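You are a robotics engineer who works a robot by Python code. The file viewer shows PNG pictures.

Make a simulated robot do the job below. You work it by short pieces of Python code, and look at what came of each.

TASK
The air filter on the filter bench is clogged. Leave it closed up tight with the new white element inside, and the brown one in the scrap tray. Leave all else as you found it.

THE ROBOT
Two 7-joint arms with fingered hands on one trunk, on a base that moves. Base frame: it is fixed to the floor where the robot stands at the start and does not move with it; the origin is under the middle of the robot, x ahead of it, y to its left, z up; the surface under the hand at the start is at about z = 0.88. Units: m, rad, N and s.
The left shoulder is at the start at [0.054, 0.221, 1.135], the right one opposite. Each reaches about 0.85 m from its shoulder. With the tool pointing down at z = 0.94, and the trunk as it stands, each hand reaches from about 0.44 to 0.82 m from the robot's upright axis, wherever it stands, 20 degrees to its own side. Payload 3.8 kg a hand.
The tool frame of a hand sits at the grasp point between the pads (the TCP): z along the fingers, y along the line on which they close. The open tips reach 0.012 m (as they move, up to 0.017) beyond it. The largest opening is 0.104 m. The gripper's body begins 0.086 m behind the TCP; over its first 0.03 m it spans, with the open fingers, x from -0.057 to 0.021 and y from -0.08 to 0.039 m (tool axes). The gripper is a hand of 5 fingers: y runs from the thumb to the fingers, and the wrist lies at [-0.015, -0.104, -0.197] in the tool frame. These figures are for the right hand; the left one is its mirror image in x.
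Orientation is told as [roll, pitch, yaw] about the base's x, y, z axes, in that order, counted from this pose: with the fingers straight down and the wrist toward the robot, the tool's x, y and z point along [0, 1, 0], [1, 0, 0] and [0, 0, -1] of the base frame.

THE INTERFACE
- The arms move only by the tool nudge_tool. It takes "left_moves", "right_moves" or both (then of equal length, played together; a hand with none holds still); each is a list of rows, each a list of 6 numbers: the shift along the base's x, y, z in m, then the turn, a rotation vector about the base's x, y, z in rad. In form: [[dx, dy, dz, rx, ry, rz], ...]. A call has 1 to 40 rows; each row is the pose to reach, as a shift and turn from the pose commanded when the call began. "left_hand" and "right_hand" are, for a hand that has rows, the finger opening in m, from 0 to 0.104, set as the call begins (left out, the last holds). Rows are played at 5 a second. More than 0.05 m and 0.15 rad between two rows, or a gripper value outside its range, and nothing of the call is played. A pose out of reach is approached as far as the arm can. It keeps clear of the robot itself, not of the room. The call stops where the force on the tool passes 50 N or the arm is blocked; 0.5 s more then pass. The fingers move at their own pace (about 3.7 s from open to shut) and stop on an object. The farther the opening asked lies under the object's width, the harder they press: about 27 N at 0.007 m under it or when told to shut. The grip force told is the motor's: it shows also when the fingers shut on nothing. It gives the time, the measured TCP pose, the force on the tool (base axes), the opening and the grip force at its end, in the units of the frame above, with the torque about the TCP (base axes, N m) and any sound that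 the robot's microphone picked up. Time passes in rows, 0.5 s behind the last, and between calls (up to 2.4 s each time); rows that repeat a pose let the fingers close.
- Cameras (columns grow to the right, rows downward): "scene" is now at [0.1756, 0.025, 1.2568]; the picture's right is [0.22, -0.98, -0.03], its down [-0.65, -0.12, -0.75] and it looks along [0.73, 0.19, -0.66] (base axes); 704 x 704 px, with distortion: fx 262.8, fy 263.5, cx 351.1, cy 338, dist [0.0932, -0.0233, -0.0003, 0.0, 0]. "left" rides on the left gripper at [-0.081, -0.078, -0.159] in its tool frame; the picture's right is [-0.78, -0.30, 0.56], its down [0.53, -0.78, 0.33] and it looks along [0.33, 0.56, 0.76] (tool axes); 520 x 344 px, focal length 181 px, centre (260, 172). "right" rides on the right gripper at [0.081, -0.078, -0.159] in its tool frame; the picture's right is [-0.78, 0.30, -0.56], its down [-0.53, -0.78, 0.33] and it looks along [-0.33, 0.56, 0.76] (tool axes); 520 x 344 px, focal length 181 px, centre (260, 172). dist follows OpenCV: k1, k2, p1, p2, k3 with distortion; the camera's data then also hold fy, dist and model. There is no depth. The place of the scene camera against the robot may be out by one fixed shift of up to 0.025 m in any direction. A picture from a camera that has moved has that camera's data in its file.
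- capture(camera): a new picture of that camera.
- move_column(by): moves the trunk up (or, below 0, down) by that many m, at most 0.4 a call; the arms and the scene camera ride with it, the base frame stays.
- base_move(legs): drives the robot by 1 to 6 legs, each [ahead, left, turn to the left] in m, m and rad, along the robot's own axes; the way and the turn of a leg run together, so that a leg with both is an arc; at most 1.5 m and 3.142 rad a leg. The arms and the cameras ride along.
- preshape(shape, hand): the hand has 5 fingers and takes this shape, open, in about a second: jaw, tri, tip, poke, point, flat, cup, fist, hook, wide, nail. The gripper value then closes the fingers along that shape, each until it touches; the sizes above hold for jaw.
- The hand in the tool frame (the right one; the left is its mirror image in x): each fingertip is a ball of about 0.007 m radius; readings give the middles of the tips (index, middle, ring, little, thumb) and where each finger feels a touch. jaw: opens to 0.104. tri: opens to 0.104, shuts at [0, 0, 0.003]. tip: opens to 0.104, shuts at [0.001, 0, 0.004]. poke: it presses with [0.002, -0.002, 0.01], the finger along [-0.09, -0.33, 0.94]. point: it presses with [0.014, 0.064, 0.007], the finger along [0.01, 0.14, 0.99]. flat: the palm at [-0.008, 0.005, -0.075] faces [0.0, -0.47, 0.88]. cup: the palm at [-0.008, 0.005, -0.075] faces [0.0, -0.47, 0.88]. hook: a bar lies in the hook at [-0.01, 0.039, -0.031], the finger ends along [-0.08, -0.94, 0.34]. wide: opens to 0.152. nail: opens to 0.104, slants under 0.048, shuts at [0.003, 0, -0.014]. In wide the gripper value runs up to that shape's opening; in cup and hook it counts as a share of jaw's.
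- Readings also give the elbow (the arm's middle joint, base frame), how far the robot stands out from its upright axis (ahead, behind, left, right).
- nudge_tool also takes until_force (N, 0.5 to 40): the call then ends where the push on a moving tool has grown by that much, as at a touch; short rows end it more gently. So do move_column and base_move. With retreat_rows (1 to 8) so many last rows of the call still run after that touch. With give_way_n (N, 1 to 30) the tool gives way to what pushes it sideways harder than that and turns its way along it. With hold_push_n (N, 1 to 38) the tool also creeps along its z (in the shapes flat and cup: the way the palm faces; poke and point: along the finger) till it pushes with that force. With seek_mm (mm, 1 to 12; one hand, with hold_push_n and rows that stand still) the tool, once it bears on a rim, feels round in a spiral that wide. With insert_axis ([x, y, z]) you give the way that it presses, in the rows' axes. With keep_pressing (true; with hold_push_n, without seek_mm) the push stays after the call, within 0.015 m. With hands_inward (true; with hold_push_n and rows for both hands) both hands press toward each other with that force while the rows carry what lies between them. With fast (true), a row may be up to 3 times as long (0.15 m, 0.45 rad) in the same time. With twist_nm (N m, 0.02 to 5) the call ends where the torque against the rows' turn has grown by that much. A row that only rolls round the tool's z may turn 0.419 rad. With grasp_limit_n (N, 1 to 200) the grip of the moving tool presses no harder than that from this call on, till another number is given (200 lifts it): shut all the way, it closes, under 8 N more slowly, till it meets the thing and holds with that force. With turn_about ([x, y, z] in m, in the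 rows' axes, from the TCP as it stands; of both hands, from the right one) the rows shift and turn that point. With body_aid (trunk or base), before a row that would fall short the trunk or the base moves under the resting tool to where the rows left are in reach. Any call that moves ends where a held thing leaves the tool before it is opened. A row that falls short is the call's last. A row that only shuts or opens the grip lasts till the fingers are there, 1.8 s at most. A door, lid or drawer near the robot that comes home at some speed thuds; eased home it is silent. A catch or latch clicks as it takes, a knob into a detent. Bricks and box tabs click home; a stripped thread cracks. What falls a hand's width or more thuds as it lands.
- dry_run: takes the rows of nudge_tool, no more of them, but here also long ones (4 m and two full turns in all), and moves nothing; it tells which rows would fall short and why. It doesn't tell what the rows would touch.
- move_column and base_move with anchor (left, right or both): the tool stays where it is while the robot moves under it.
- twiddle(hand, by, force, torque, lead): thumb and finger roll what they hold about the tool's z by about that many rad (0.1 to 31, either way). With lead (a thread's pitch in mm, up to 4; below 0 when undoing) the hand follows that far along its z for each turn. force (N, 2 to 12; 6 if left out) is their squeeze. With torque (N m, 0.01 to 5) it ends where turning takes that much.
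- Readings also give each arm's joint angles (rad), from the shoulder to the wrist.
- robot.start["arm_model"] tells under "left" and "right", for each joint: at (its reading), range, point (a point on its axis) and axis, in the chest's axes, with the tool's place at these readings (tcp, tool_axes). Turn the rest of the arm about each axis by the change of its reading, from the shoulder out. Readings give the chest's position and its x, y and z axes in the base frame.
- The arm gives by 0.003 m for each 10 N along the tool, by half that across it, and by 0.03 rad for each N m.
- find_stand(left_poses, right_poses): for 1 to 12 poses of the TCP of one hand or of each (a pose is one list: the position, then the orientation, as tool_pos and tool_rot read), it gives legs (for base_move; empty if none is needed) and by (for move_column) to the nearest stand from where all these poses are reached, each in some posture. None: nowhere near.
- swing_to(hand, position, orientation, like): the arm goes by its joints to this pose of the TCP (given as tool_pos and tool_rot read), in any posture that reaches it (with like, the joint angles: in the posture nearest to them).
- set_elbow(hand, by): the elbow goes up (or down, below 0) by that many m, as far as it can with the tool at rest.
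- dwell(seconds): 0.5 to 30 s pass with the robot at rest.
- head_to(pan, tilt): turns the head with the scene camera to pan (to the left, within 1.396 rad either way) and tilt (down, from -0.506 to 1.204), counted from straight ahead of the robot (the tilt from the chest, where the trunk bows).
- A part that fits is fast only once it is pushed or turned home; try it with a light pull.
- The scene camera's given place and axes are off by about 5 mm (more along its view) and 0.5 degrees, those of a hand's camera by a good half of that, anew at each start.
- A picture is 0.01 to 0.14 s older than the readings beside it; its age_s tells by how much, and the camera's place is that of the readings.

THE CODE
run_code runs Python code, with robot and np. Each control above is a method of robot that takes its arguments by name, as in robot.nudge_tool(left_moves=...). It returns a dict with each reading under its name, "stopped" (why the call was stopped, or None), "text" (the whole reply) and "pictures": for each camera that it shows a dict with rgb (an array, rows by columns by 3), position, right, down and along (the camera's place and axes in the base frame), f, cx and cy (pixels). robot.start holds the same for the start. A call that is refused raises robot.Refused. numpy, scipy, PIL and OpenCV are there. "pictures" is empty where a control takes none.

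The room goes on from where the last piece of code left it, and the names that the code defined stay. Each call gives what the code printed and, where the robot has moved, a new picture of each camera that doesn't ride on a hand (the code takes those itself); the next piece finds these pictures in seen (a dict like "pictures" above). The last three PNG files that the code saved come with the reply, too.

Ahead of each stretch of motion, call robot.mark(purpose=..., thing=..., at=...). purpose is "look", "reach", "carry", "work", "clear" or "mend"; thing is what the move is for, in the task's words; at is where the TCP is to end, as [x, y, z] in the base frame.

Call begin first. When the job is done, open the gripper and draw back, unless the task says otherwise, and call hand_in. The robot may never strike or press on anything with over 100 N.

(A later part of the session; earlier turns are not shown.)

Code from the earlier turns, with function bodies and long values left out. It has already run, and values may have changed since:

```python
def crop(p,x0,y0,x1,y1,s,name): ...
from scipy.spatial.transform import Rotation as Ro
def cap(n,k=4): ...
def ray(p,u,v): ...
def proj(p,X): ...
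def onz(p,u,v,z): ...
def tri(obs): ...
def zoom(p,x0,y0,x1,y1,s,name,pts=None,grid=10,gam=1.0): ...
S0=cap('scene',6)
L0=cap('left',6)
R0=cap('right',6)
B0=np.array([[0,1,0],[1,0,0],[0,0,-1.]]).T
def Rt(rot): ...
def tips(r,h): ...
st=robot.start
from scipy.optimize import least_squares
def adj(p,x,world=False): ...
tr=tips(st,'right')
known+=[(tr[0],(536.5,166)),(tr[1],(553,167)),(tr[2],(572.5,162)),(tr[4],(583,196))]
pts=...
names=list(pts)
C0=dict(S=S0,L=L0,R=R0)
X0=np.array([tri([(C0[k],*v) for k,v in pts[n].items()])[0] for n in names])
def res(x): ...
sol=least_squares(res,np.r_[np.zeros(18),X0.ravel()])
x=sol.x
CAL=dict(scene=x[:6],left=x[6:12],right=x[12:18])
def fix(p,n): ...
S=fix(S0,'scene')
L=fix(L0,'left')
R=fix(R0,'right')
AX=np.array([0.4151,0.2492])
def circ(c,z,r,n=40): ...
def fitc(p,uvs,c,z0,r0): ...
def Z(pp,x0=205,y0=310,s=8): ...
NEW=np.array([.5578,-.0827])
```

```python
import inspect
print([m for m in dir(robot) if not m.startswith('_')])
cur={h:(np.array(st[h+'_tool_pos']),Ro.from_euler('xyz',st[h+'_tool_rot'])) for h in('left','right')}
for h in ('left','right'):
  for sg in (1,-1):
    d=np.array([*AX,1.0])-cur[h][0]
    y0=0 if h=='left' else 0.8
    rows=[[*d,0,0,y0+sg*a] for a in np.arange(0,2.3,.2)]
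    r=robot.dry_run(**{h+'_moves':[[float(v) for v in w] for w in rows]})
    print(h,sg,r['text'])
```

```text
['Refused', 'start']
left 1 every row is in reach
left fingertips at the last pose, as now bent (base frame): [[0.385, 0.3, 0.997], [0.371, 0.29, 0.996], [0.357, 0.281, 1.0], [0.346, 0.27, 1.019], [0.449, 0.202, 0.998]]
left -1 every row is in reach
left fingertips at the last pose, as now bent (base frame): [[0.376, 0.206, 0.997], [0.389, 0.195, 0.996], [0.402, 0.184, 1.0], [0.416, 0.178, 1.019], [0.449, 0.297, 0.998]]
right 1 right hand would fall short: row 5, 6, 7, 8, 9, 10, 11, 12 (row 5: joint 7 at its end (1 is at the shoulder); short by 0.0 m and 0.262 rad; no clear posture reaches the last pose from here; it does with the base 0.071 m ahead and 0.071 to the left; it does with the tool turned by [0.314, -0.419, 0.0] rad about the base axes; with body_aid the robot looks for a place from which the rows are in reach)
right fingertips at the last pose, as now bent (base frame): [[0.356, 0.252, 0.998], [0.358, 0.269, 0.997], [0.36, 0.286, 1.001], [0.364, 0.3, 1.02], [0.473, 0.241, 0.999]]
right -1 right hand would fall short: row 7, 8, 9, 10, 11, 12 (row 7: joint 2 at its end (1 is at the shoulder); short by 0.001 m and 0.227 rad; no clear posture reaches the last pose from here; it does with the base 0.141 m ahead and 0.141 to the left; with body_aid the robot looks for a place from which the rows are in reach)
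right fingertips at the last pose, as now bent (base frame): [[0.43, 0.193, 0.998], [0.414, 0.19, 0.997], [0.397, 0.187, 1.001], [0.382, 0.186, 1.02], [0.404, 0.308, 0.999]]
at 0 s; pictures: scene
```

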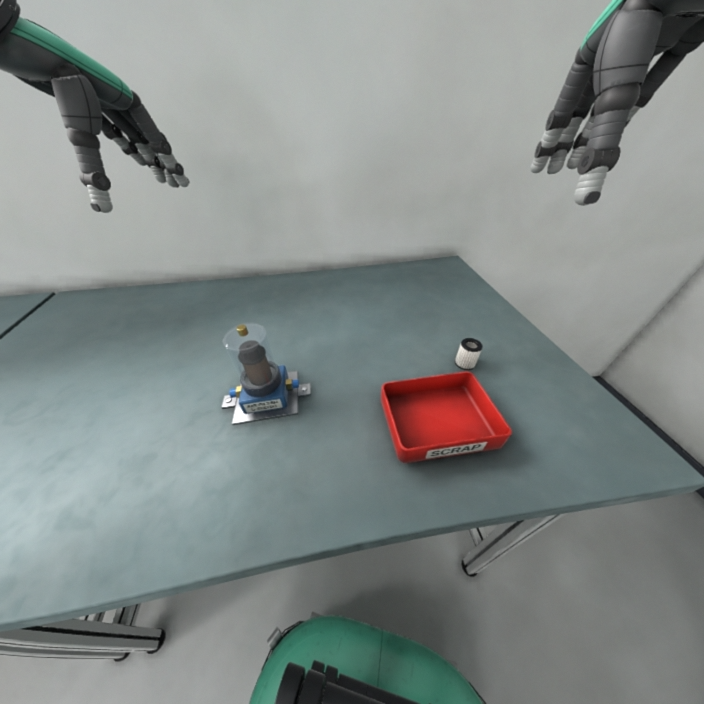

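```python
def dry(h,wps):
    p0,R0_=cur[h]
    rows=[[float(v) for v in (*(np.array(w[:3])-p0),*(Ro.from_euler('z',w[3])*R0_.inv()).as_rotvec())] for w in wps]
    return robot.dry_run(**{h+'_moves':rows})
r=dry('left',[[*AX,1.08,-1.6]]+[[*AX,1.0,a] for a in np.arange(-1.6,1.7,.2)]+[[*AX,1.0,a] for a in np.arange(1.6,-1.7,-.2)]); print(r)
print(dry('left',[[*AX,1.08,-1.2]]+[[*AX,1.0,a] for a in np.arange(-1.2,1.3,.2)]+[[*AX,1.1,a] for a in np.arange(1.2,-1.3,-.2)])['text'])
for y in (.4,.6,.8,1.0):
  print(y,dry('right',[[*AX,1.06,y],[*AX,.96,y],[*AX,1.06,y],[.424,-.029,1.0,y],[.424,-.029,.92,y],[.424,-.029,.98,y],[*NEW,.98,y],[*NEW,.91,y],[*NEW,1.0,y],[*AX,1.06,y],[*AX,.96,y]])['text'])
AM=st['arm_model']
def fk(h,q,cp=None,ca=None):
    m=AM[h]; T=np.eye(4); P=[]
    for i in range(7):
        P.append((T@np.r_[m['point'][i],1])[:3])
        Rm=Ro.from_rotvec(np.array(m['axis'][i])*(q[i]-m['at'][i])).as_matrix(); p=np.array(m['point'][i])
        A=np.eye(4);A[:3,:3]=Rm;A[:3,3]=p-Rm@p;T=T@A
    cp=np.array(st['chest position'] if cp is None else cp); ca=np.array(st['chest axes'] if ca is None else ca).T
    return cp+ca@(T@np.r_[m['tcp'],1])[:3], ca@T[:3,:3]@np.array(m['tool_axes']).T, cp+np.array(P)@ca.T
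print(fk('left',st['left_joint angles']))
def ik(h,q0,pos,yaw):
    rg=np.array(AM[h]['range']); Rg=Rt([0,0,yaw])
    def f(q):
        p,Rm,_=fk(h,q); return np.r_[(p-pos)*100,Ro.from_matrix(Rm@Rg.T).as_rotvec()*20,(q-q0)*.1]
    s=least_squares(f,np.clip(q0,rg[:,0]+1e-4,rg[:,1]-1e-4),bounds=(rg[:,0],rg[:,1])); return s.x,np.linalg.norm(s.fun[:6])
q=np.array(st['left_joint angles'])
for a in list(np.arange(0,-1.7,-.4))+list(np.arange(-1.6,2.1,.4)):
    q,e=ik('left',q,np.array([*AX,1.0]),a); P=fk('left',q)[2]; print(round(a,1),q,round(e,3),P[3],P[5])
```

```text
{'stopped': None, 'text': 'every row is in reach\nleft fingertips at the last pose, as now bent (base frame): [[0.407, 0.191, 0.997], [0.424, 0.19, 0.996], [0.441, 0.188, 1.0], [0.456, 0.191, 1.019], [0.416, 0.308, 0.998]]', 'every row is in reach': '', 'left fingertips at the last pose, as now bent (base frame)': [[0.407, 0.191, 0.997], [0.424, 0.19, 0.996], [0.441, 0.188, 1.0], [0.456, 0.191, 1.019], [0.416, 0.308, 0.998]], 'pictures': {}}
every row is in reach
left fingertips at the last pose, as now bent (base frame): [[0.43, 0.193, 1.097], [0.446, 0.198, 1.096], [0.462, 0.203, 1.1], [0.475, 0.212, 1.119], [0.393, 0.304, 1.098]]
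0.4 every row is in reach
right fingertips at the last pose, as now bent (base frame): [[0.465, 0.278, 0.958], [0.473, 0.262, 0.957], [0.48, 0.247, 0.961], [0.484, 0.232, 0.98], [0.36, 0.227, 0.959]]
0.6 every row is in reach
right fingertips at the last pose, as now bent (base frame): [[0.459, 0.287, 0.958], [0.469, 0.274, 0.957], [0.479, 0.26, 0.961], [0.486, 0.246, 0.98], [0.366, 0.216, 0.959]]
0.8 every row is in reach
right fingertips at the last pose, as now bent (base frame): [[0.45, 0.295, 0.958], [0.463, 0.284, 0.957], [0.476, 0.272, 0.961], [0.485, 0.261, 0.98], [0.373, 0.207, 0.959]]
1.0 right hand would fall short: row 7, 8, 9, 10 (row 7: joint 7 at its end (1 is at the shoulder); short by 0.075 m and 0.017 rad; another posture of the arm reaches the last pose; with body_aid the robot looks for a place from which the rows are in reach)
right fingertips at the last pose, as now bent (base frame): [[0.441, 0.302, 0.958], [0.456, 0.293, 0.957], [0.47, 0.284, 0.961], [0.481, 0.274, 0.98], [0.383, 0.2, 0.959]]
(array([0.4926, 0.3733, 1.1682]), array([[-0.0001,  0.9999,  0.0009],
       [ 1.    ,  0.0001,  0.0004],
       [ 0.0004,  0.0009, -0.9999]]), array([[0.0543, 0.1528, 1.1339],
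       [0.0543, 0.2218, 1.1338],
       [0.1003, 0.2934, 1.1128],
       [0.2243, 0.4567, 1.088 ],
       [0.2892, 0.4504, 1.1753],
       [0.388 , 0.3882, 1.3653],
       [0.4211, 0.3882, 1.3215]]))
0.0 [ 0.548   0.8543 -0.0074  2.4516  0.88   -1.9046  0.6673] 0.001 [0.1551 0.4419 0.9678] [0.3107 0.2642 1.1972]
-0.4 [ 0.4777  0.8175  0.1344  2.3715  1.1038 -1.7986  0.2465] 0.0 [0.1445 0.4376 0.9564] [0.3248 0.3037 1.1972]
-0.8 [ 0.5161  0.7863  0.1544  2.2376  1.3269 -1.8029 -0.1476] 0.0 [0.1534 0.4317 0.9541] [0.3531 0.3345 1.1972]
-1.2 [ 0.6229  0.7561  0.0889  2.0779  1.5096 -1.8949 -0.4985] 0.0 [0.1756 0.4241 0.9591] [0.3912 0.3519 1.1972]
-1.6 [ 0.7592  0.754  -0.0454  1.9165  1.6684 -2.0071 -0.8112] 0.0 [0.2001 0.4208 0.9746] [0.4331 0.3531 1.1973]
-1.6 [ 0.7592  0.754  -0.0454  1.9165  1.6684 -2.0071 -0.8112] 0.0 [0.2001 0.4208 0.9747] [0.4331 0.3531 1.1973]
-1.2 [ 0.6218  0.7652  0.0852  2.0778  1.5156 -1.8867 -0.4981] 0.0 [0.1746 0.4259 0.9605] [0.3912 0.3519 1.1972]
-0.8 [ 0.5229  0.7556  0.1611  2.2376  1.3078 -1.8302 -0.155 ] 0.0 [0.1568 0.4255 0.949 ] [0.3531 0.3345 1.1972]
-0.4 [ 0.4912  0.7489  0.144   2.3715  1.0617 -1.8543  0.2159] 0.0 [0.1516 0.4238 0.9443] [0.3248 0.3037 1.1972]
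-0.0 [ 0.5486  0.7406  0.0175  2.4516  0.7999 -1.9818  0.5929] 0.0 [0.1642 0.4192 0.9464] [0.3107 0.2642 1.1972]
0.4 [ 0.8098  1.0154 -0.3563  2.4554  0.838  -2.0071  1.1982] 0.002 [0.1754 0.4645 1.0216] [0.3131 0.2224 1.1972]
0.8 [ 1.6127  1.1544 -1.2229  2.3815  1.0815 -2.0071  1.8269] 0.004 [0.1981 0.4777 1.1276] [0.3316 0.1849 1.1973]
1.2 [ 2.1417  1.0125 -1.7927  2.2512  1.3639 -2.0071  2.3138] 0.001 [0.2208 0.4543 1.2002] [0.3633 0.1574 1.1973]
1.6 [ 2.2997  0.8629 -1.9976  2.0927  1.6282 -2.0071  2.6849] 0.001 [0.2376 0.4262 1.2377] [0.4031 0.1445 1.1973]
2.0 [ 2.3397  0.7698 -2.093   1.9306  1.864  -2.0071  2.9957] 0.0 [0.2488 0.4067 1.2528] [0.4449 0.1481 1.1973]
at 0 s; pictures: scene
```

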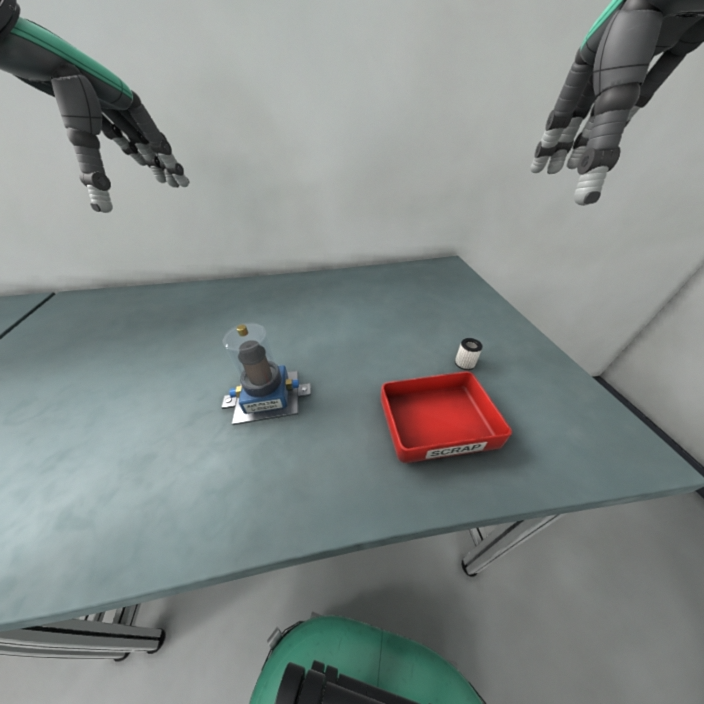

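```python
print('table edge',onz(S,0,622,.88),onz(S,350,542,.88),onz(S,700,483,.88))
last=dict(st)
def upd(r,show=True,hs=None):
    global last
    last={**last,**r}
    if show:
        print('t',r.get('t'),'stopped:',r['stopped'])
        for h in hs or ('left','right'):
            print(' ',h,'pos',r[h+'_tool_pos'],'rot',r[h+'_tool_rot'],'F',r[h+'_force'],'T',r[h+'_ft_torque'],'open',r[h+'_opening'],'gf',r[h+'_grasp_force'],'elbow',r[h+'_elbow'])
        for k in r:
            if k not in st and k not in('text','pictures'): print('   ',k,':',r[k])
    return r
def pose(h): return np.array(last[h+'_tool_pos']),Ro.from_euler('xyz',last[h+'_tool_rot'])
def path(h,wps,v=0.035,w=0.13,blend=0.03):
    p0,R_=pose(h); y0=last[h+'_tool_rot'][2]
    W=np.array([[*p0,y0]]+[list(x) for x in wps],float)
    sc=np.array([1,1,1,v/w]); Q=W*sc
    P=[Q[0]]
    for i in range(1,len(Q)-1):
        a,b=Q[i-1]-Q[i],Q[i+1]-Q[i]; la,lb=np.linalg.norm(a),np.linalg.norm(b); d=min(blend,la/2,lb/2)
        A,B=Q[i]+a/la*d,Q[i]+b/lb*d
        P+=[(1-t)**2*A+2*t*(1-t)*Q[i]+t*t*B for t in np.linspace(0,1,9)]
    P=np.array(P+[Q[-1]]); D=np.diff(P,axis=0)
    s=np.r_[0,np.cumsum(np.maximum(np.linalg.norm(D[:,:3],axis=1),abs(D[:,3]))+1e-9)]
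    n=1
    while True:
        k=np.arange(n); vel=np.minimum(1,np.minimum((k+1)/2.5,(n-k)/3.5))
        if vel.sum()*v>=s[-1]: break
        n+=1
    ss=np.cumsum(vel)/vel.sum()*s[-1]
    X=np.array([np.interp(ss,s,P[:,j]) for j in range(4)]).T/sc
    tilt=np.array(last[h+'_tool_rot'][:2]); 
    if np.abs(tilt).max()<0.004: R_=Ro.from_euler('z',y0); tilt=tilt*0
    return [[float(a) for a in (*(x[:3]-p0),*(Ro.from_euler('xyz',[*(tilt*(1-(i+1)/n)),x[3]])*R_.inv()).as_rotvec())] for i,x in enumerate(X)]
def go(h,wps,op=None,v=0.035,w=0.13,blend=.03,**kw):
    a={h+'_moves':path(h,wps,v,w,blend)}
    if op is not None: a[h+'_hand']=op
    return upd(robot.nudge_tool(**a,**kw),hs=[h])
def mark(pu,th,at): robot.mark(purpose=pu,thing=th,at=[float(v) for v in at])
def look(n,k=3): return fix(cap(n,k),n)
mark('reach','air filter bowl',[*AX,1.0])
upd(robot.preshape(shape='tri',hand='left'),hs=['left'])
r=go('left',[[*AX,1.07,-1.7]],op=0.085)
print(r['text'])
L1=look('left');S1=look('scene')
mod=np.vstack([circ(AX,1.018,.029),circ(AX,1.032,.006,12),circ(AX,.937,.0296),circ(AX,.997,.013,20),circ(AX,.9803,.0194,20)])
zoom(L1,190,160,370,330,5,'a.png',mod)
```

```text
table edge [0.1258 0.381  0.88  ] [0.2526 0.0666 0.88  ] [ 0.4099 -0.3331  0.88  ]
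t 0.9 stopped: None
  left pos [0.4929, 0.3726, 1.1685] rot [0.0, -0.001, 0.001] F [1.3, -0.7, -0.6] T [0.01, 0.02, 0.01] open 0.1023 gf 0.0 elbow [0.2234, 0.4535, 1.0907]
t 4.5 stopped: None
  left pos [0.4163, 0.2482, 1.0694] rot [0.001, 0.001, -1.701] F [-0.3, -0.1, -1.1] T [0.01, 0.02, 0.02] open 0.0853 gf 0.0 elbow [0.2015, 0.4694, 1.0772]
    left joints allow a turn about the tool's z of : [1.92, -4.014]
t: 4.5
left_tool_pos: [0.4163, 0.2482, 1.0694]
left_tool_rot: [0.001, 0.001, -1.701]
left_force: [-0.3, -0.1, -1.1]
left_ft_torque: [0.01, 0.02, 0.02]
left_opening: 0.0853
left_grasp_force: 0.0
left_shape: tri
left_fingertips: [[-0.0084, 0.05, 0.0037], [0.0082, 0.0489, 0.0037], [0.0253, -0.0074, -0.0555], [0.0373, -0.0076, -0.0621], [0.0006, -0.051, 0.0023]]
left_joint angles: [1.189, 1.054, -0.496, 1.805, 2.025, -1.843, -0.867]
left_elbow: [0.2015, 0.4694, 1.0772]
right_tool_pos: [0.5184, -0.0888, 1.1862]
right_tool_rot: [0.001, -0.001, -0.001]
right_force: [0.1, 0.1, -0.7]
right_ft_torque: [0.0, 0.01, 0.0]
right_opening: 0.1038
right_grasp_force: 0.1
right_shape: jaw
right_fingertips: [[0.0051, 0.0573, 0.0027], [-0.0101, 0.0595, 0.0038], [-0.0278, 0.0595, 0.0001], [-0.0431, 0.0574, -0.019], [0.0002, -0.0582, 0.0023]]
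right_joint angles: [1.918, 0.56, -1.058, 1.709, -1.927, 1.861, -2.147]
right_elbow: [0.3069, -0.3589, 1.1996]
left joints allow a turn about the tool's z of: [1.92, -4.014]
trunk travel left (down, up): [-0.214, 0.243]
robot x, y, heading: [-0.0, -0.0001, -0.0]
stands out: [0.594, 0.322, 0.545, 0.431]
chest position: [0.0145, -0.0005, 1.1395]
chest axes: [[0.9881, 0.0, -0.1541], [0.0, 1.0, 0.0], [0.1541, 0.0, 0.9881]]
head pan, tilt: [0.222, 0.571]
at 5 s; pictures: scene, a.png
```

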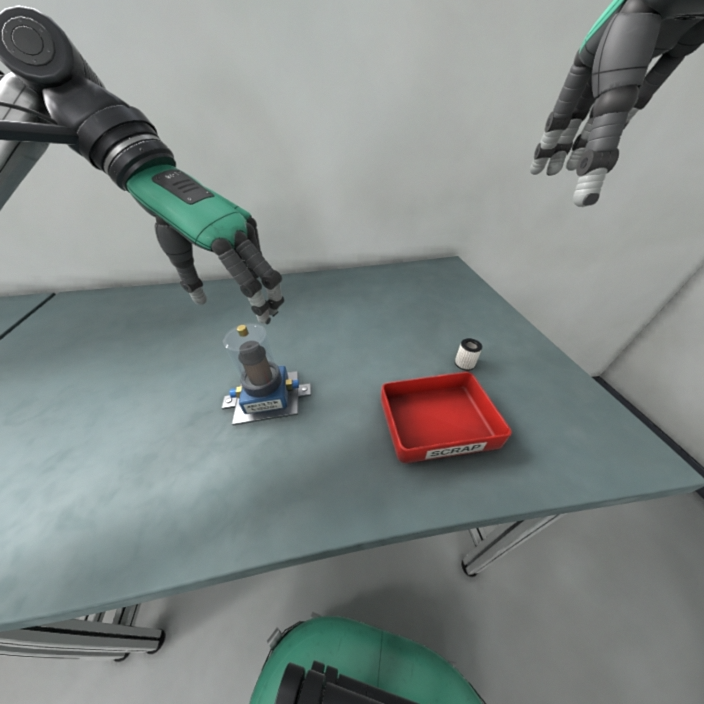

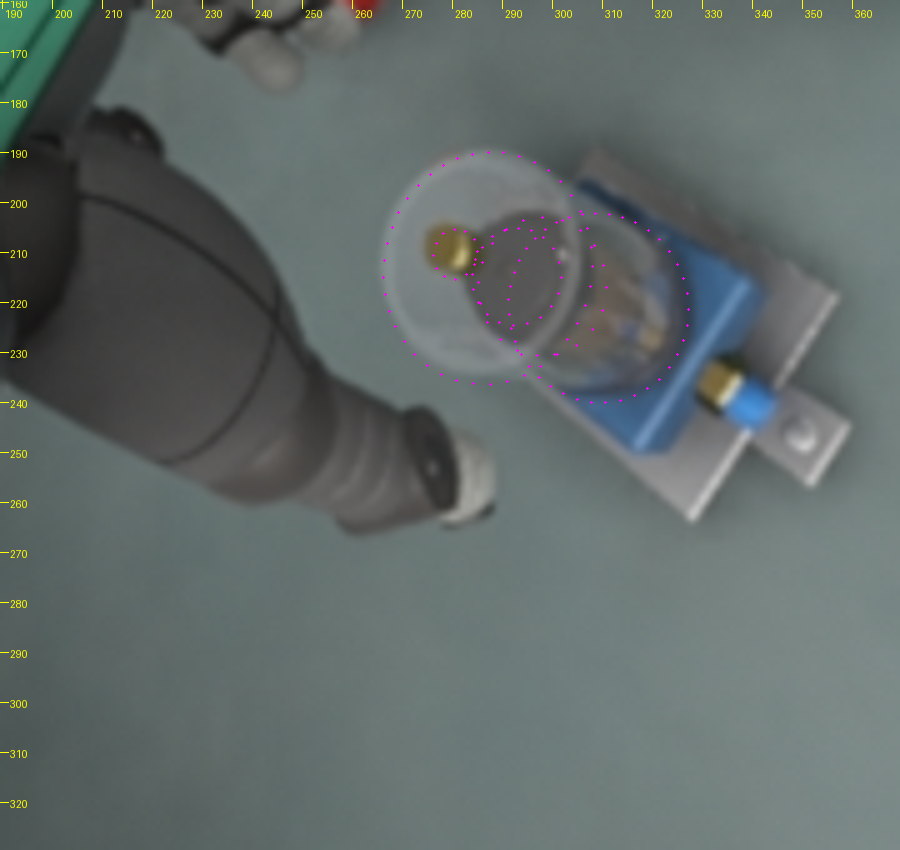

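```python
L1r=cap('left',4); S1r=cap('scene',4)
pts['brass']['M']=(278.3,208.7); pts['FL']['M']=(357.3,218.5); pts['FR']['M']=(308.5,188.3); pts['tLf']['M']=(359.7,244.3); pts['tLb']['M']=(351.7,257)
pts['BL']=dict(L=(373.7,242.5),M=(327.8,263.7))
RAW=dict(S=(S0,'scene'),L=(L0,'left'),R=(R0,'right'),M=(L1r,'left'))
KN=[('S',P,uv,1.5) for P,uv in known]
tl=tips(last,'left'); KN+=[('M',tl[1],(244.5,172.5),1.),('M',tl[0],(256,164),1.5),('M',tl[4],(282,255),1.5)]
KN+=[('R',tr[1],(278,169.3),1.),('R',tr[2],(289.7,175.3),1.),('R',tr[0],(268,162.5),1.5),('R',tr[4],(237,264),1.5)]
def bundle():
    names=list(pts); X0=np.array([tri([(fix(*RAW[k]),*v) for k,v in pts[n].items()])[0] for n in names])
    def res(x):
        cal=dict(scene=x[:6],left=x[6:12],right=x[12:18])
        C={k:adj(p,cal[n],n=='scene') for k,(p,n) in RAW.items()}; X=x[18:].reshape(-1,3); r=[]
        for k,P,uv,sg in KN: r+=list((proj(C[k],P)[0]-uv)/sg)
        for n,P in zip(names,X):
            for k,uv in pts[n].items(): r+=list((proj(C[k],P)[0]-uv)/(1.2 if n in('t1','t2','t3','t4') else .5))
        r+=list(x[:3]/.015)+list(x[3:6]/.008)+list(x[6:9]/.003)+list(x[9:12]/.005)+list(x[12:15]/.003)+list(x[15:18]/.005)
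        return np.array(r)
    sol=least_squares(res,np.r_[CAL['scene'],CAL['left'],CAL['right'],X0.ravel()]); x=sol.x
    CAL.update(scene=x[:6],left=x[6:12],right=x[12:18]); print(x[:18].reshape(3,6),sol.cost)
    return dict(zip(names,x[18:].reshape(-1,3)))
X=bundle()
for n in X: print(n,X[n])
print('plate centre',np.mean([X[k] for k in('FL','FR','BL','BR')],0),np.mean([X[k] for k in('tLf','tLb','tRf','tRb')],0))
zoom(fix(S1r,'scene'),170,260,320,430,6,'a.png',tl)
```

```text
[[ 0.0041  0.0127 -0.0021 -0.006   0.0006 -0.0064]
 [ 0.0007  0.0009  0.0027 -0.0044  0.0034 -0.0003]
 [-0.0013 -0.0006 -0.0007 -0.0004 -0.0054 -0.0001]] 14.089478127938659
brass [0.4143 0.248  1.0332]
FL [0.3542 0.2781 0.8849]
FR [0.3907 0.185  0.8854]
BR [0.474  0.2182 0.8853]
tLf [0.3768 0.3106 0.8863]
tLb [0.3986 0.3198 0.8855]
tRb [0.4517 0.186  0.8854]
tRf [0.4296 0.1772 0.8843]
new [ 0.5564 -0.0822  0.9299]
t1 [0.4443 0.0561 0.9242]
t2 [ 0.4983 -0.0755  0.9219]
t3 [ 0.4014 -0.1134  0.9227]
t4 [0.3496 0.0178 0.9212]
BL [0.4372 0.3111 0.8861]
plate centre [0.414  0.2481 0.8854] [0.4142 0.2484 0.8854]
at 5 s; pictures: a.png
```

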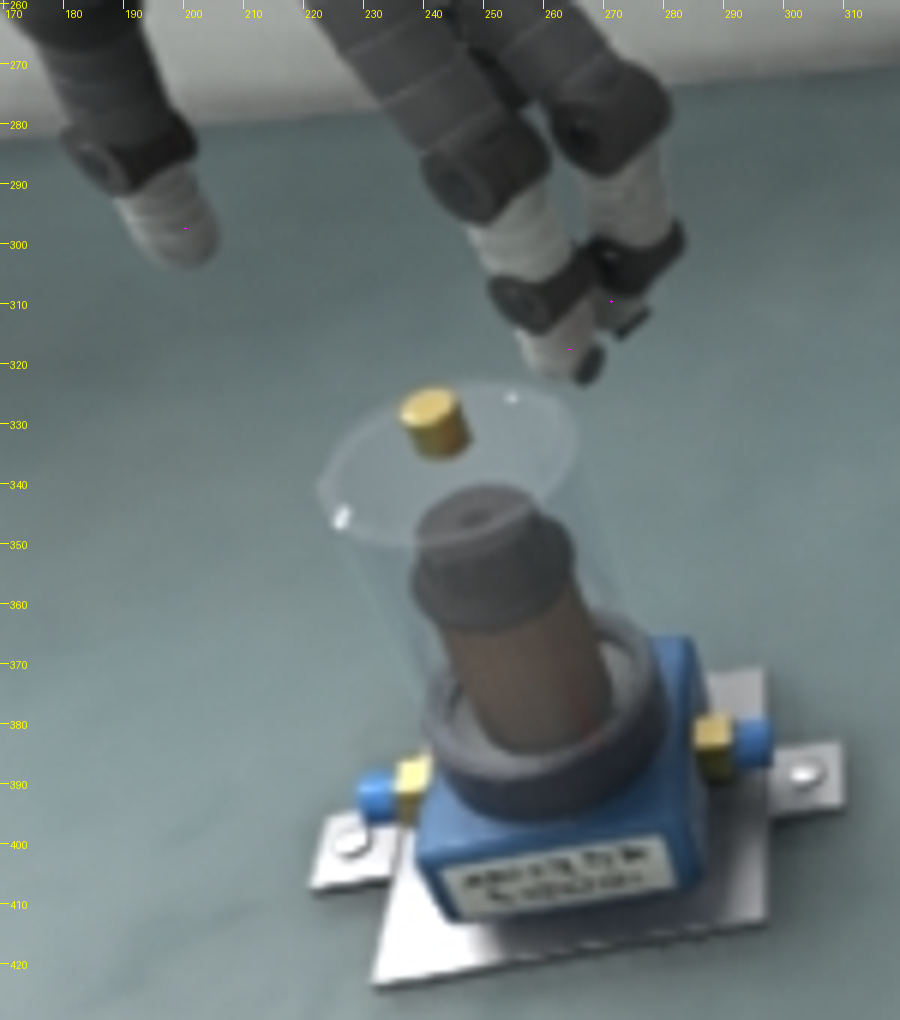

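```python
AX=np.array([0.4143,0.2481])
def hold(h,op,n=1,**kw):
    return upd(robot.nudge_tool(**{h+'_moves':[[0.]*6]*n,h+'_hand':op},**kw),hs=[h])
r=go('left',[[*AX,1.0,-1.7]],op=0.074,v=0.025)
if r['stopped'] is None and np.linalg.norm(r['left_force'])<4:
    r=hold('left',0.048,2)
print(r['left_fingertips'],r['left_joint angles'])
L2=look('left');S2=look('scene')
zoom(L2,190,130,370,300,5,'a.png'); zoom(S2,170,270,320,430,6,'b.png')
```

```text
t 6.0 stopped: None
  left pos [0.4142, 0.2502, 1.0023] rot [0.002, 0.001, -1.699] F [-0.9, -0.7, 0.3] T [-0.01, 0.0, -0.03] open 0.0755 gf 0.1 elbow [0.1701, 0.4801, 1.0617]
    left joints allow a turn about the tool's z of : [2.094, -2.269]
t 7.7 stopped: None
  left pos [0.4131, 0.2485, 1.0011] rot [0.002, 0.001, -1.699] F [-0.3, -3.1, -0.8] T [0.03, -0.01, 0.02] open 0.0484 gf 3.1 elbow [0.1701, 0.4801, 1.0617]
    left_mean force : [-0.25, -0.91, -0.04]
    left_touch : [[-0.0061, 0.0263, 0.004], [0.0078, 0.0269, 0.004], None, None, [0.0017, -0.0271, 0.0027]]
    right_mean force : [-0.02, 0.0, 0.17]
    left joints allow a turn about the tool's z of : [2.094, -2.269]
[[-0.0085, 0.0313, 0.0041], [0.0093, 0.0317, 0.0038], [0.0253, -0.0079, -0.0618], [0.0366, -0.0079, -0.0668], [-0.0007, -0.0329, 0.0031]] [0.974, 1.136, -0.482, 1.887, 1.979, -1.698, -0.983]
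at 8 s; pictures: scene, a.png, b.png
```

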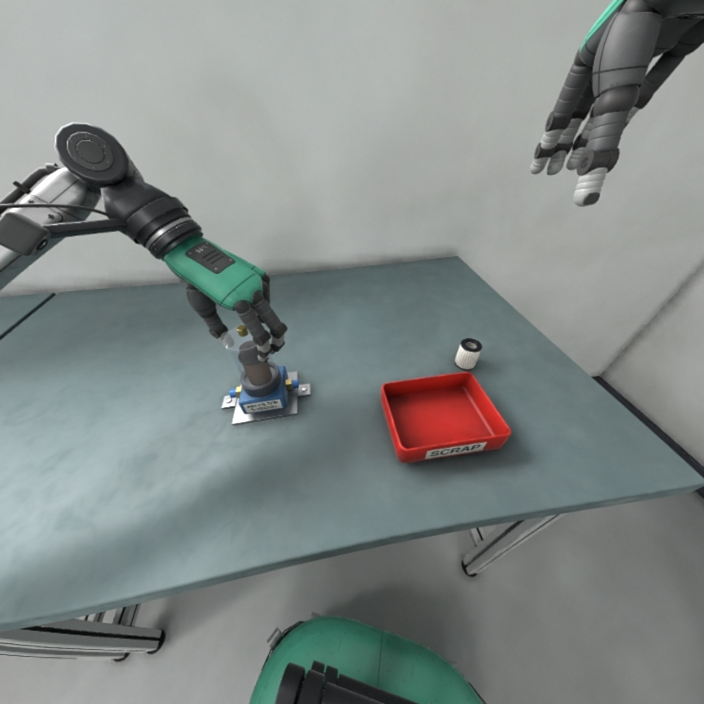

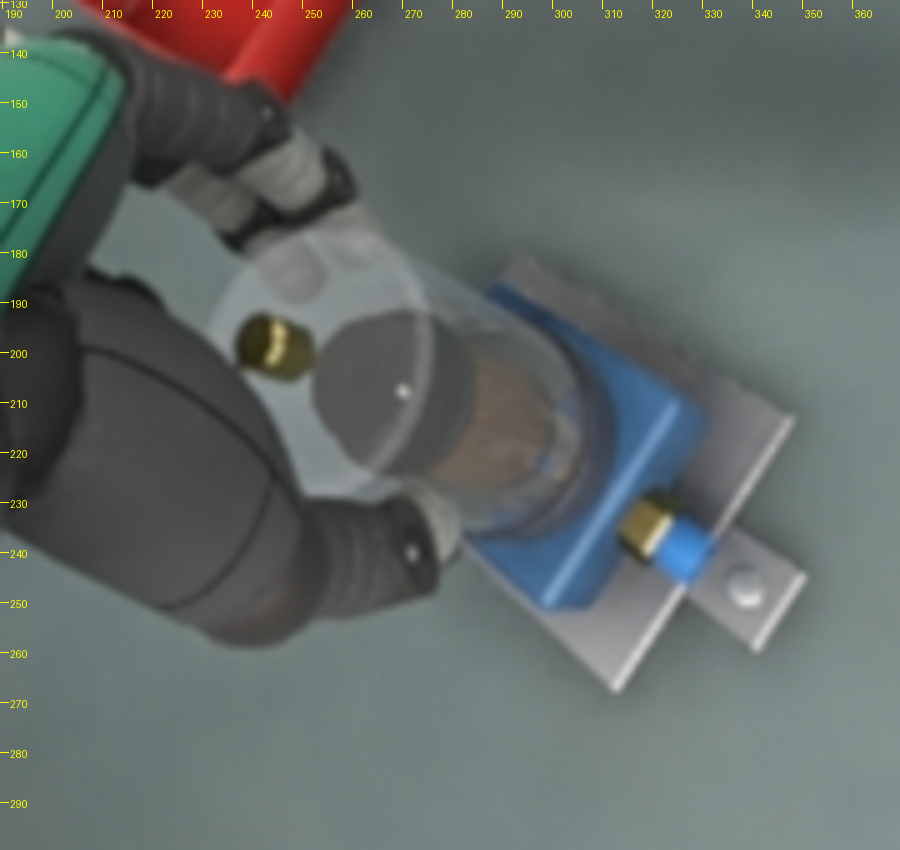

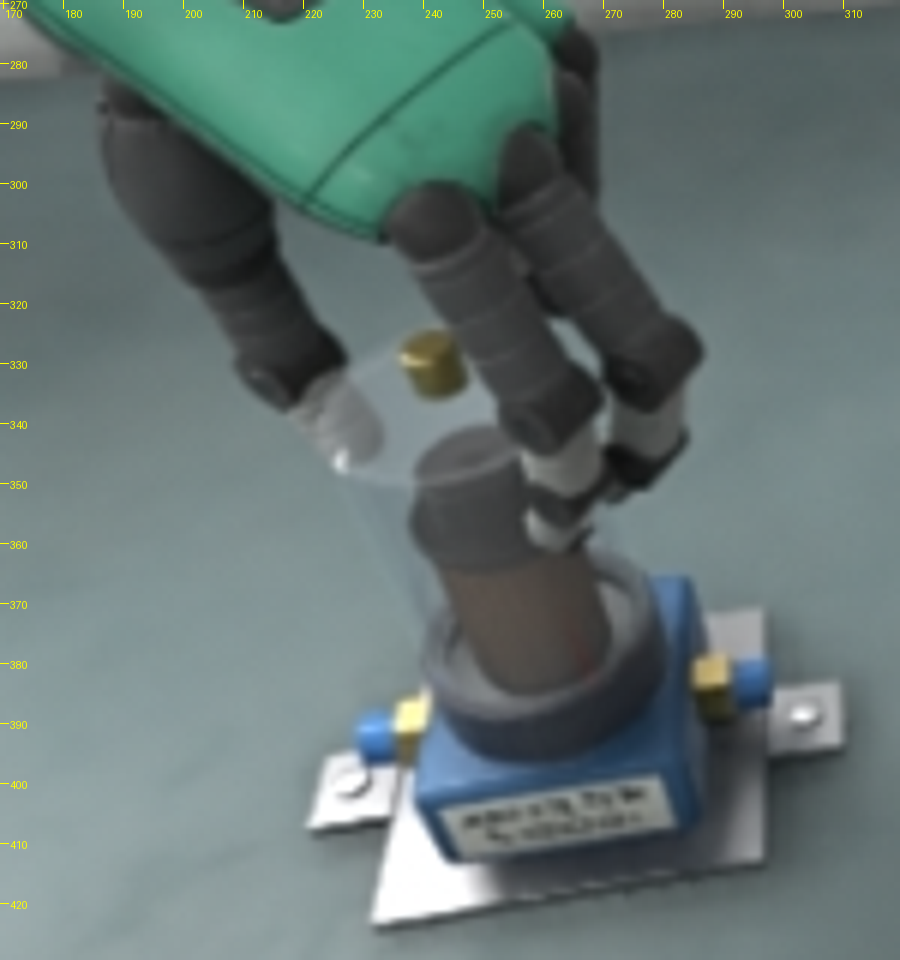

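```python
CMD={'left':np.array([0.4132,0.2491,1.0006,-1.699]),'right':np.array([0.5185,-0.0888,1.1864,-0.001])}
def path(h,wps,v=0.035,w=0.13,blend=0.03):
    W=np.array([CMD[h]]+[list(x) for x in wps],float)
    sc=np.array([1,1,1,v/w]); Q=W*sc; P=[Q[0]]
    for i in range(1,len(Q)-1):
        a,b=Q[i-1]-Q[i],Q[i+1]-Q[i]; la,lb=np.linalg.norm(a),np.linalg.norm(b); d=min(blend,la/2,lb/2)
        A,B=Q[i]+a/la*d,Q[i]+b/lb*d
        P+=[(1-t)**2*A+2*t*(1-t)*Q[i]+t*t*B for t in np.linspace(0,1,9)]
    P=np.array(P+[Q[-1]]); D=np.diff(P,axis=0)
    s=np.r_[0,np.cumsum(np.maximum(np.linalg.norm(D[:,:3],axis=1),abs(D[:,3]))+1e-9)]
    n=1
    while True:
        k=np.arange(n); vel=np.minimum(1,np.minimum((k+1)/2.5,(n-k)/3.5))
        if vel.sum()*v>=s[-1]: break
        n+=1
    ss=np.cumsum(vel)/vel.sum()*s[-1]
    return np.array([np.interp(ss,s,P[:,j]) for j in range(4)]).T/sc
def torows(h,X): return [[float(a) for a in (*(x[:3]-CMD[h][:3]),0,0,x[3]-CMD[h][3])] for x in X]
def meas(h): return np.r_[last[h+'_tool_pos'],last[h+'_tool_rot'][2]]
def play(Xs,ops={},**kw):
    n=max(len(X) for X in Xs.values()); a={}
    for h,X in Xs.items():
        X=np.array(X,float); X=np.vstack([X]+[X[-1:]]*(n-len(X))); a[h+'_moves']=torows(h,X)
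        if ops.get(h) is not None: a[h+'_hand']=ops[h]
    r=upd(robot.nudge_tool(**a,**kw),hs=list(Xs))
    for h,X in Xs.items():
        CMD[h]=np.array(X[-1],float) if r['stopped'] is None and 'hold_push_n' not in kw and 'give_way_n' not in kw else meas(h)
    return r
def go(h,wps,op=None,v=0.035,w=0.13,blend=.03,**kw): return play({h:path(h,wps,v,w,blend)},{h:op},**kw)
mark('work','air filter bowl',[*AX,1.002])
r=play({'left':[[*AX,1.0006,-1.699]]*3},{'left':0.038})
r=go('left',[[*AX,1.0007,-1.55]],w=0.08,twist_nm=2.0)
print(r['left_fingertips'])
```

```text
t 8.8 stopped: None
  left pos [0.4136, 0.2481, 1.0011] rot [0.001, 0.001, -1.699] F [-4.3, 0.5, 0.1] T [-0.03, 0.02, -0.01] open 0.0421 gf 19.8 elbow [0.174, 0.481, 1.0618]
    left_mean force : [-2.85, -0.13, -0.06]
    left_touch : [[-0.0081, 0.0264, 0.0035], [0.0085, 0.0275, 0.0033], None, None, [0.0009, -0.0268, 0.0035]]
    right_mean force : [-0.42, -0.03, 0.32]
    left joints allow a turn about the tool's z of : [2.094, -2.269]
t 10.1 stopped: None
  left pos [0.4115, 0.2477, 1.0014] rot [-0.005, 0.001, -1.565] F [-6.2, 0.9, 0.8] T [-0.06, 0.04, -0.36] open 0.043 gf 19.2 elbow [0.1592, 0.49, 1.0695]
    left_touch : [[-0.0078, 0.0241, 0.0041], [0.0075, 0.0256, 0.0038], None, None, [0.0038, -0.0282, 0.0034]]
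    left joints allow a turn about the tool's z of : [2.269, -2.094]
[[-0.0098, 0.0284, 0.0042], [0.0074, 0.0311, 0.0042], [0.025, -0.0048, -0.0651], [0.0371, -0.0052, -0.0705], [0.0038, -0.033, 0.0022]]
at 10 s; pictures: scene
```

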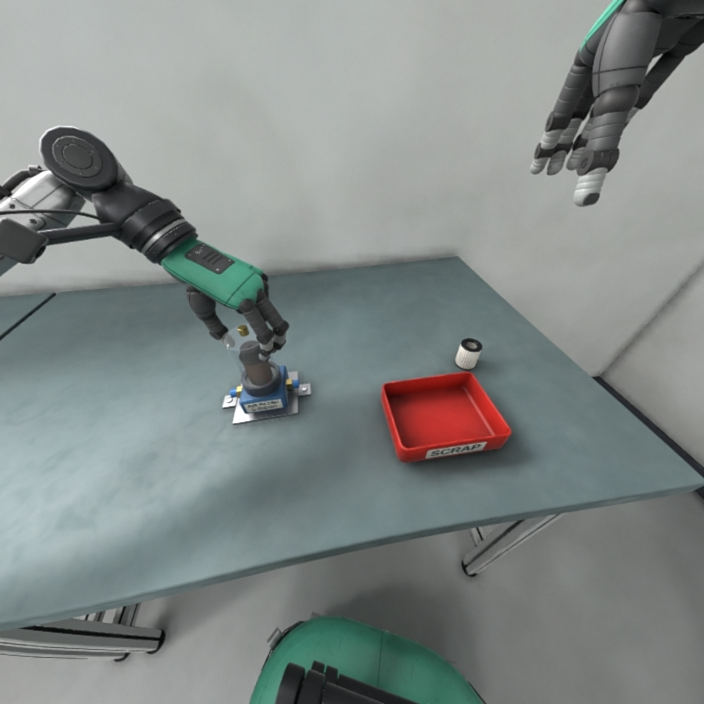

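```python
r=go('left',[[0.4135,0.2481,1.0009,-1.1]],w=0.1,twist_nm=1.5)
print(r['left_fingertips'])
L2=look('left');S2=look('scene')
zoom(L2,190,130,370,300,5,'a.png'); zoom(S2,170,270,320,430,6,'b.png')
```

```text
t 12.0 stopped: None
  left pos [0.413, 0.2497, 1.0007] rot [-0.002, -0.006, -1.103] F [2.2, -2.9, 0.6] T [-0.07, -0.01, -0.01] open 0.043 gf 19.1 elbow [0.1055, 0.5091, 1.111]
    left_touch : [[-0.0073, 0.0261, 0.0036], [0.0097, 0.0254, 0.0041], None, None, [-0.0015, -0.0272, 0.0037]]
    left joints allow a turn about the tool's z of : [2.793, -1.745]
[[-0.0076, 0.0305, 0.0045], [0.0099, 0.0289, 0.0033], [0.025, -0.0048, -0.0651], [0.0371, -0.0052, -0.0705], [-0.003, -0.0323, 0.0034]]
at 12 s; pictures: scene, a.png, b.png
```

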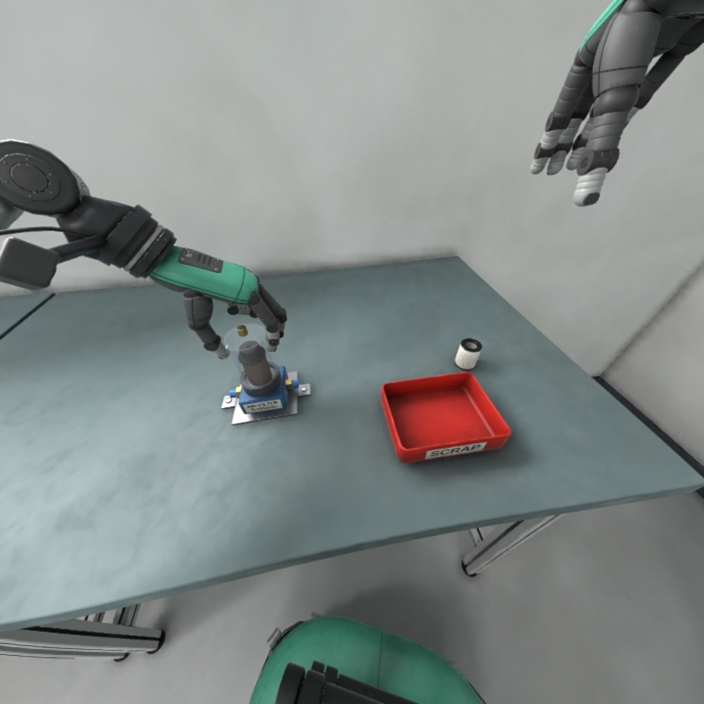

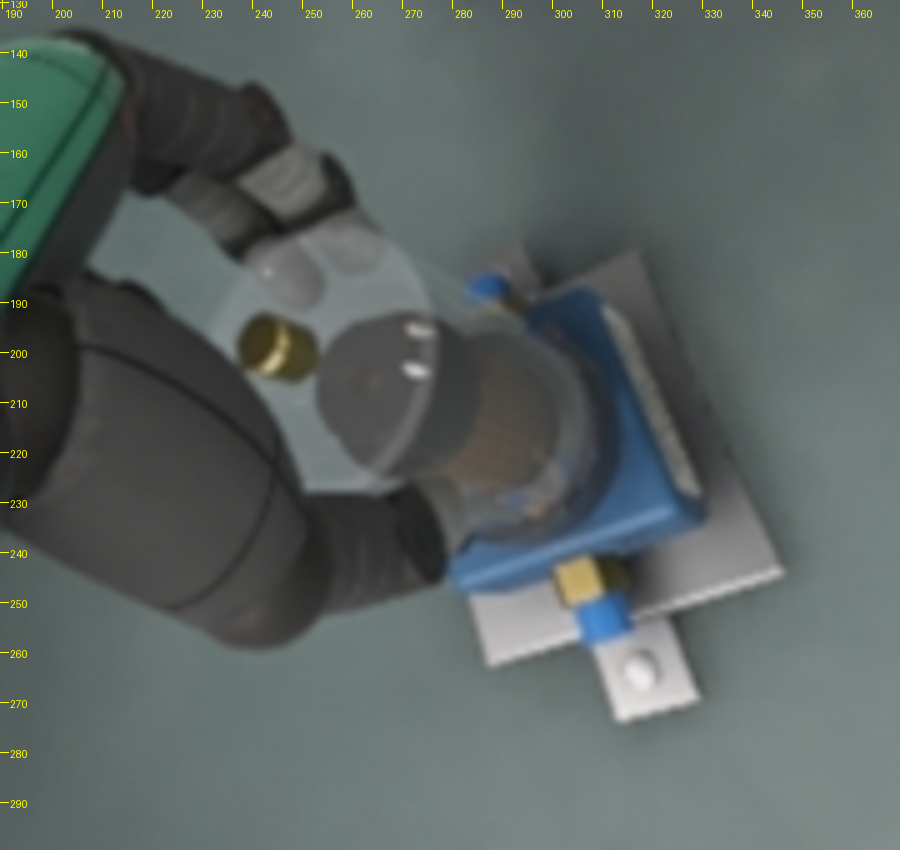

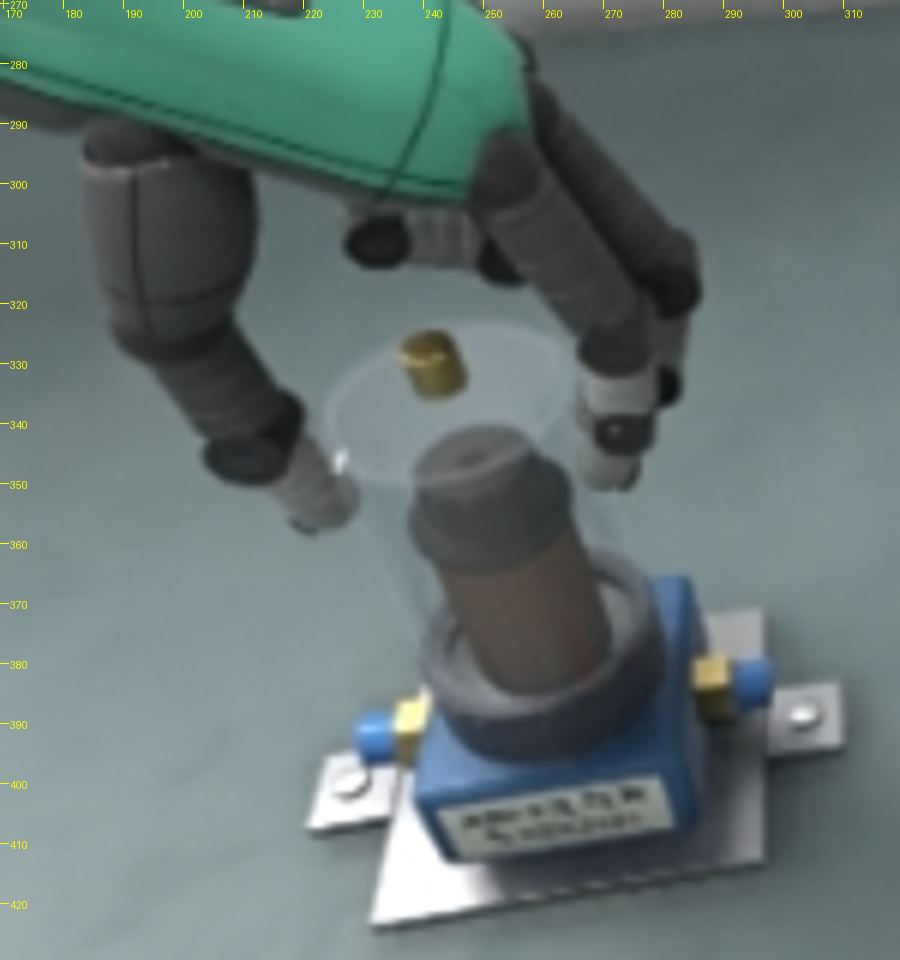

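```python
def dry(h,wps):
    t=robot.dry_run(**{h+'_moves':torows(h,np.array(wps,float))})['text']; return t.split('\n')[0]
print(dry('left',path('left',[[0.4138,0.2485,1.0025,0.4]])))
r=go('left',[[0.4138,0.2485,1.0025,0.4]],w=0.14,twist_nm=1.0)
print(r['left_fingertips'],r['left_joint angles'])
L2=look('left');S2=look('scene')
zoom(L2,190,130,370,300,5,'a.png'); zoom(S2,170,270,320,430,6,'b.png')
```

```text
every row is in reach
t 15.0 stopped: None
  left pos [0.4144, 0.2479, 1.0025] rot [-0.002, -0.001, 0.401] F [3.2, -3.2, -0.4] T [-0.01, 0.02, -0.04] open 0.043 gf 19.2 elbow [0.1639, 0.4841, 1.063]
    left_touch : [[-0.0084, 0.026, 0.0043], [0.0071, 0.0263, 0.0044], None, None, [-0.0017, -0.0266, 0.0031]]
    left joints allow a turn about the tool's z of : [4.189, -0.175]
[[-0.0095, 0.0299, 0.0041], [0.0085, 0.0314, 0.0041], [0.025, -0.0048, -0.0651], [0.0371, -0.0052, -0.0705], [-0.0018, -0.0318, 0.003]] [0.967, 1.169, -0.522, 2.461, 0.963, -1.892, 1.304]
at 15 s; pictures: scene, a.png, b.png
```

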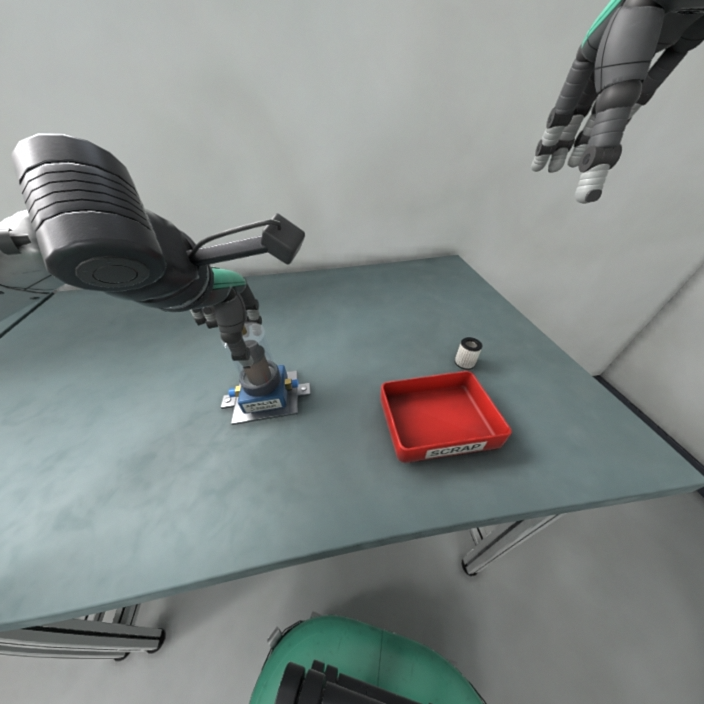

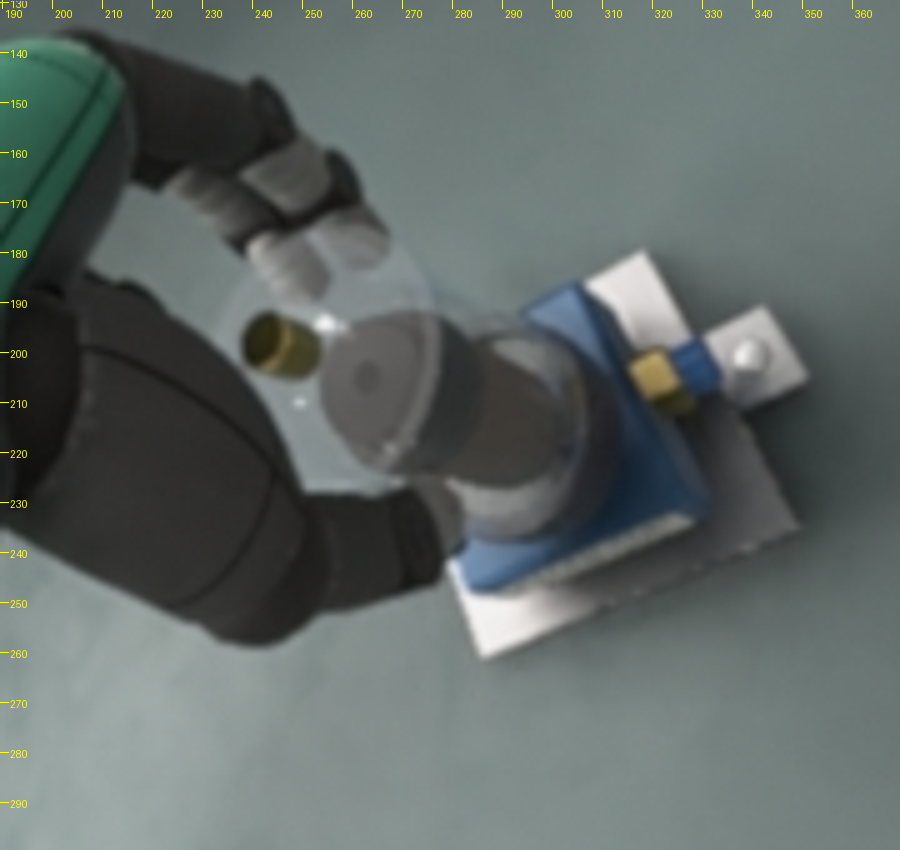

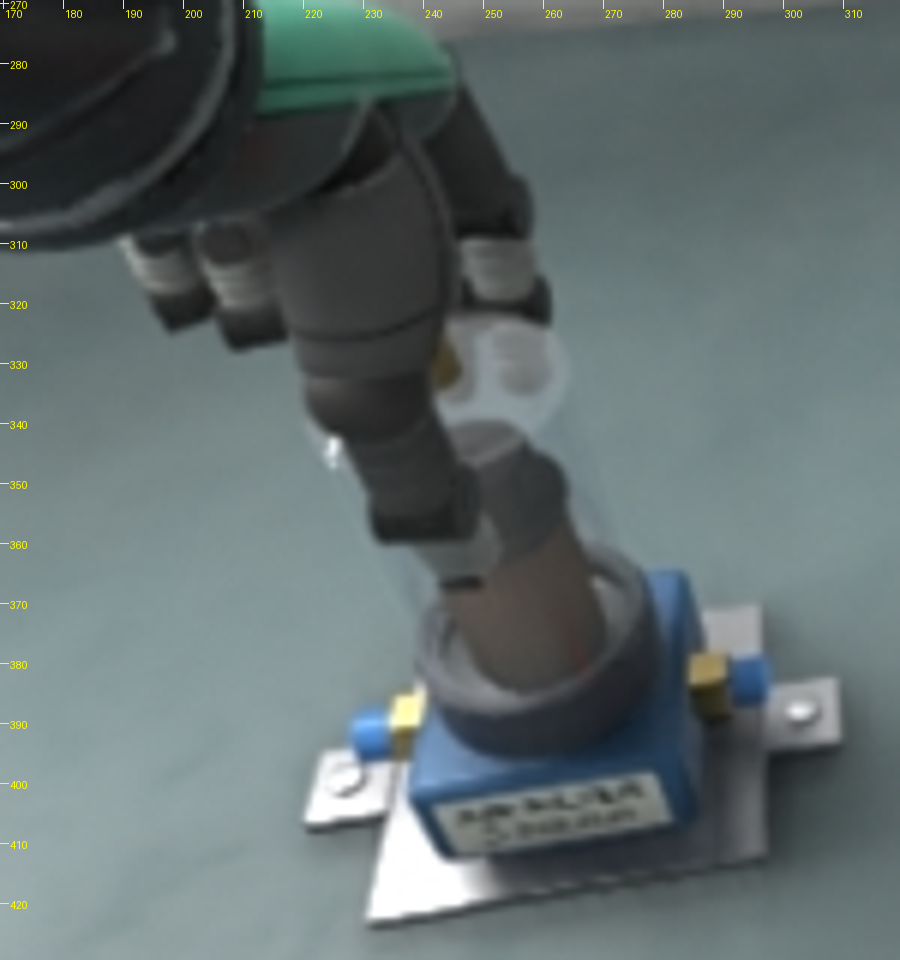

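```python
AX=np.array([0.4141,0.2481])
print(dry('left',list(path('left',[[*AX,1.0015,-2.7]]))+[[*AX,1.003,a] for a in np.arange(-2.5,.41,.29)]))
```

```text
every row is in reach
at 15 s; pictures: scene
```

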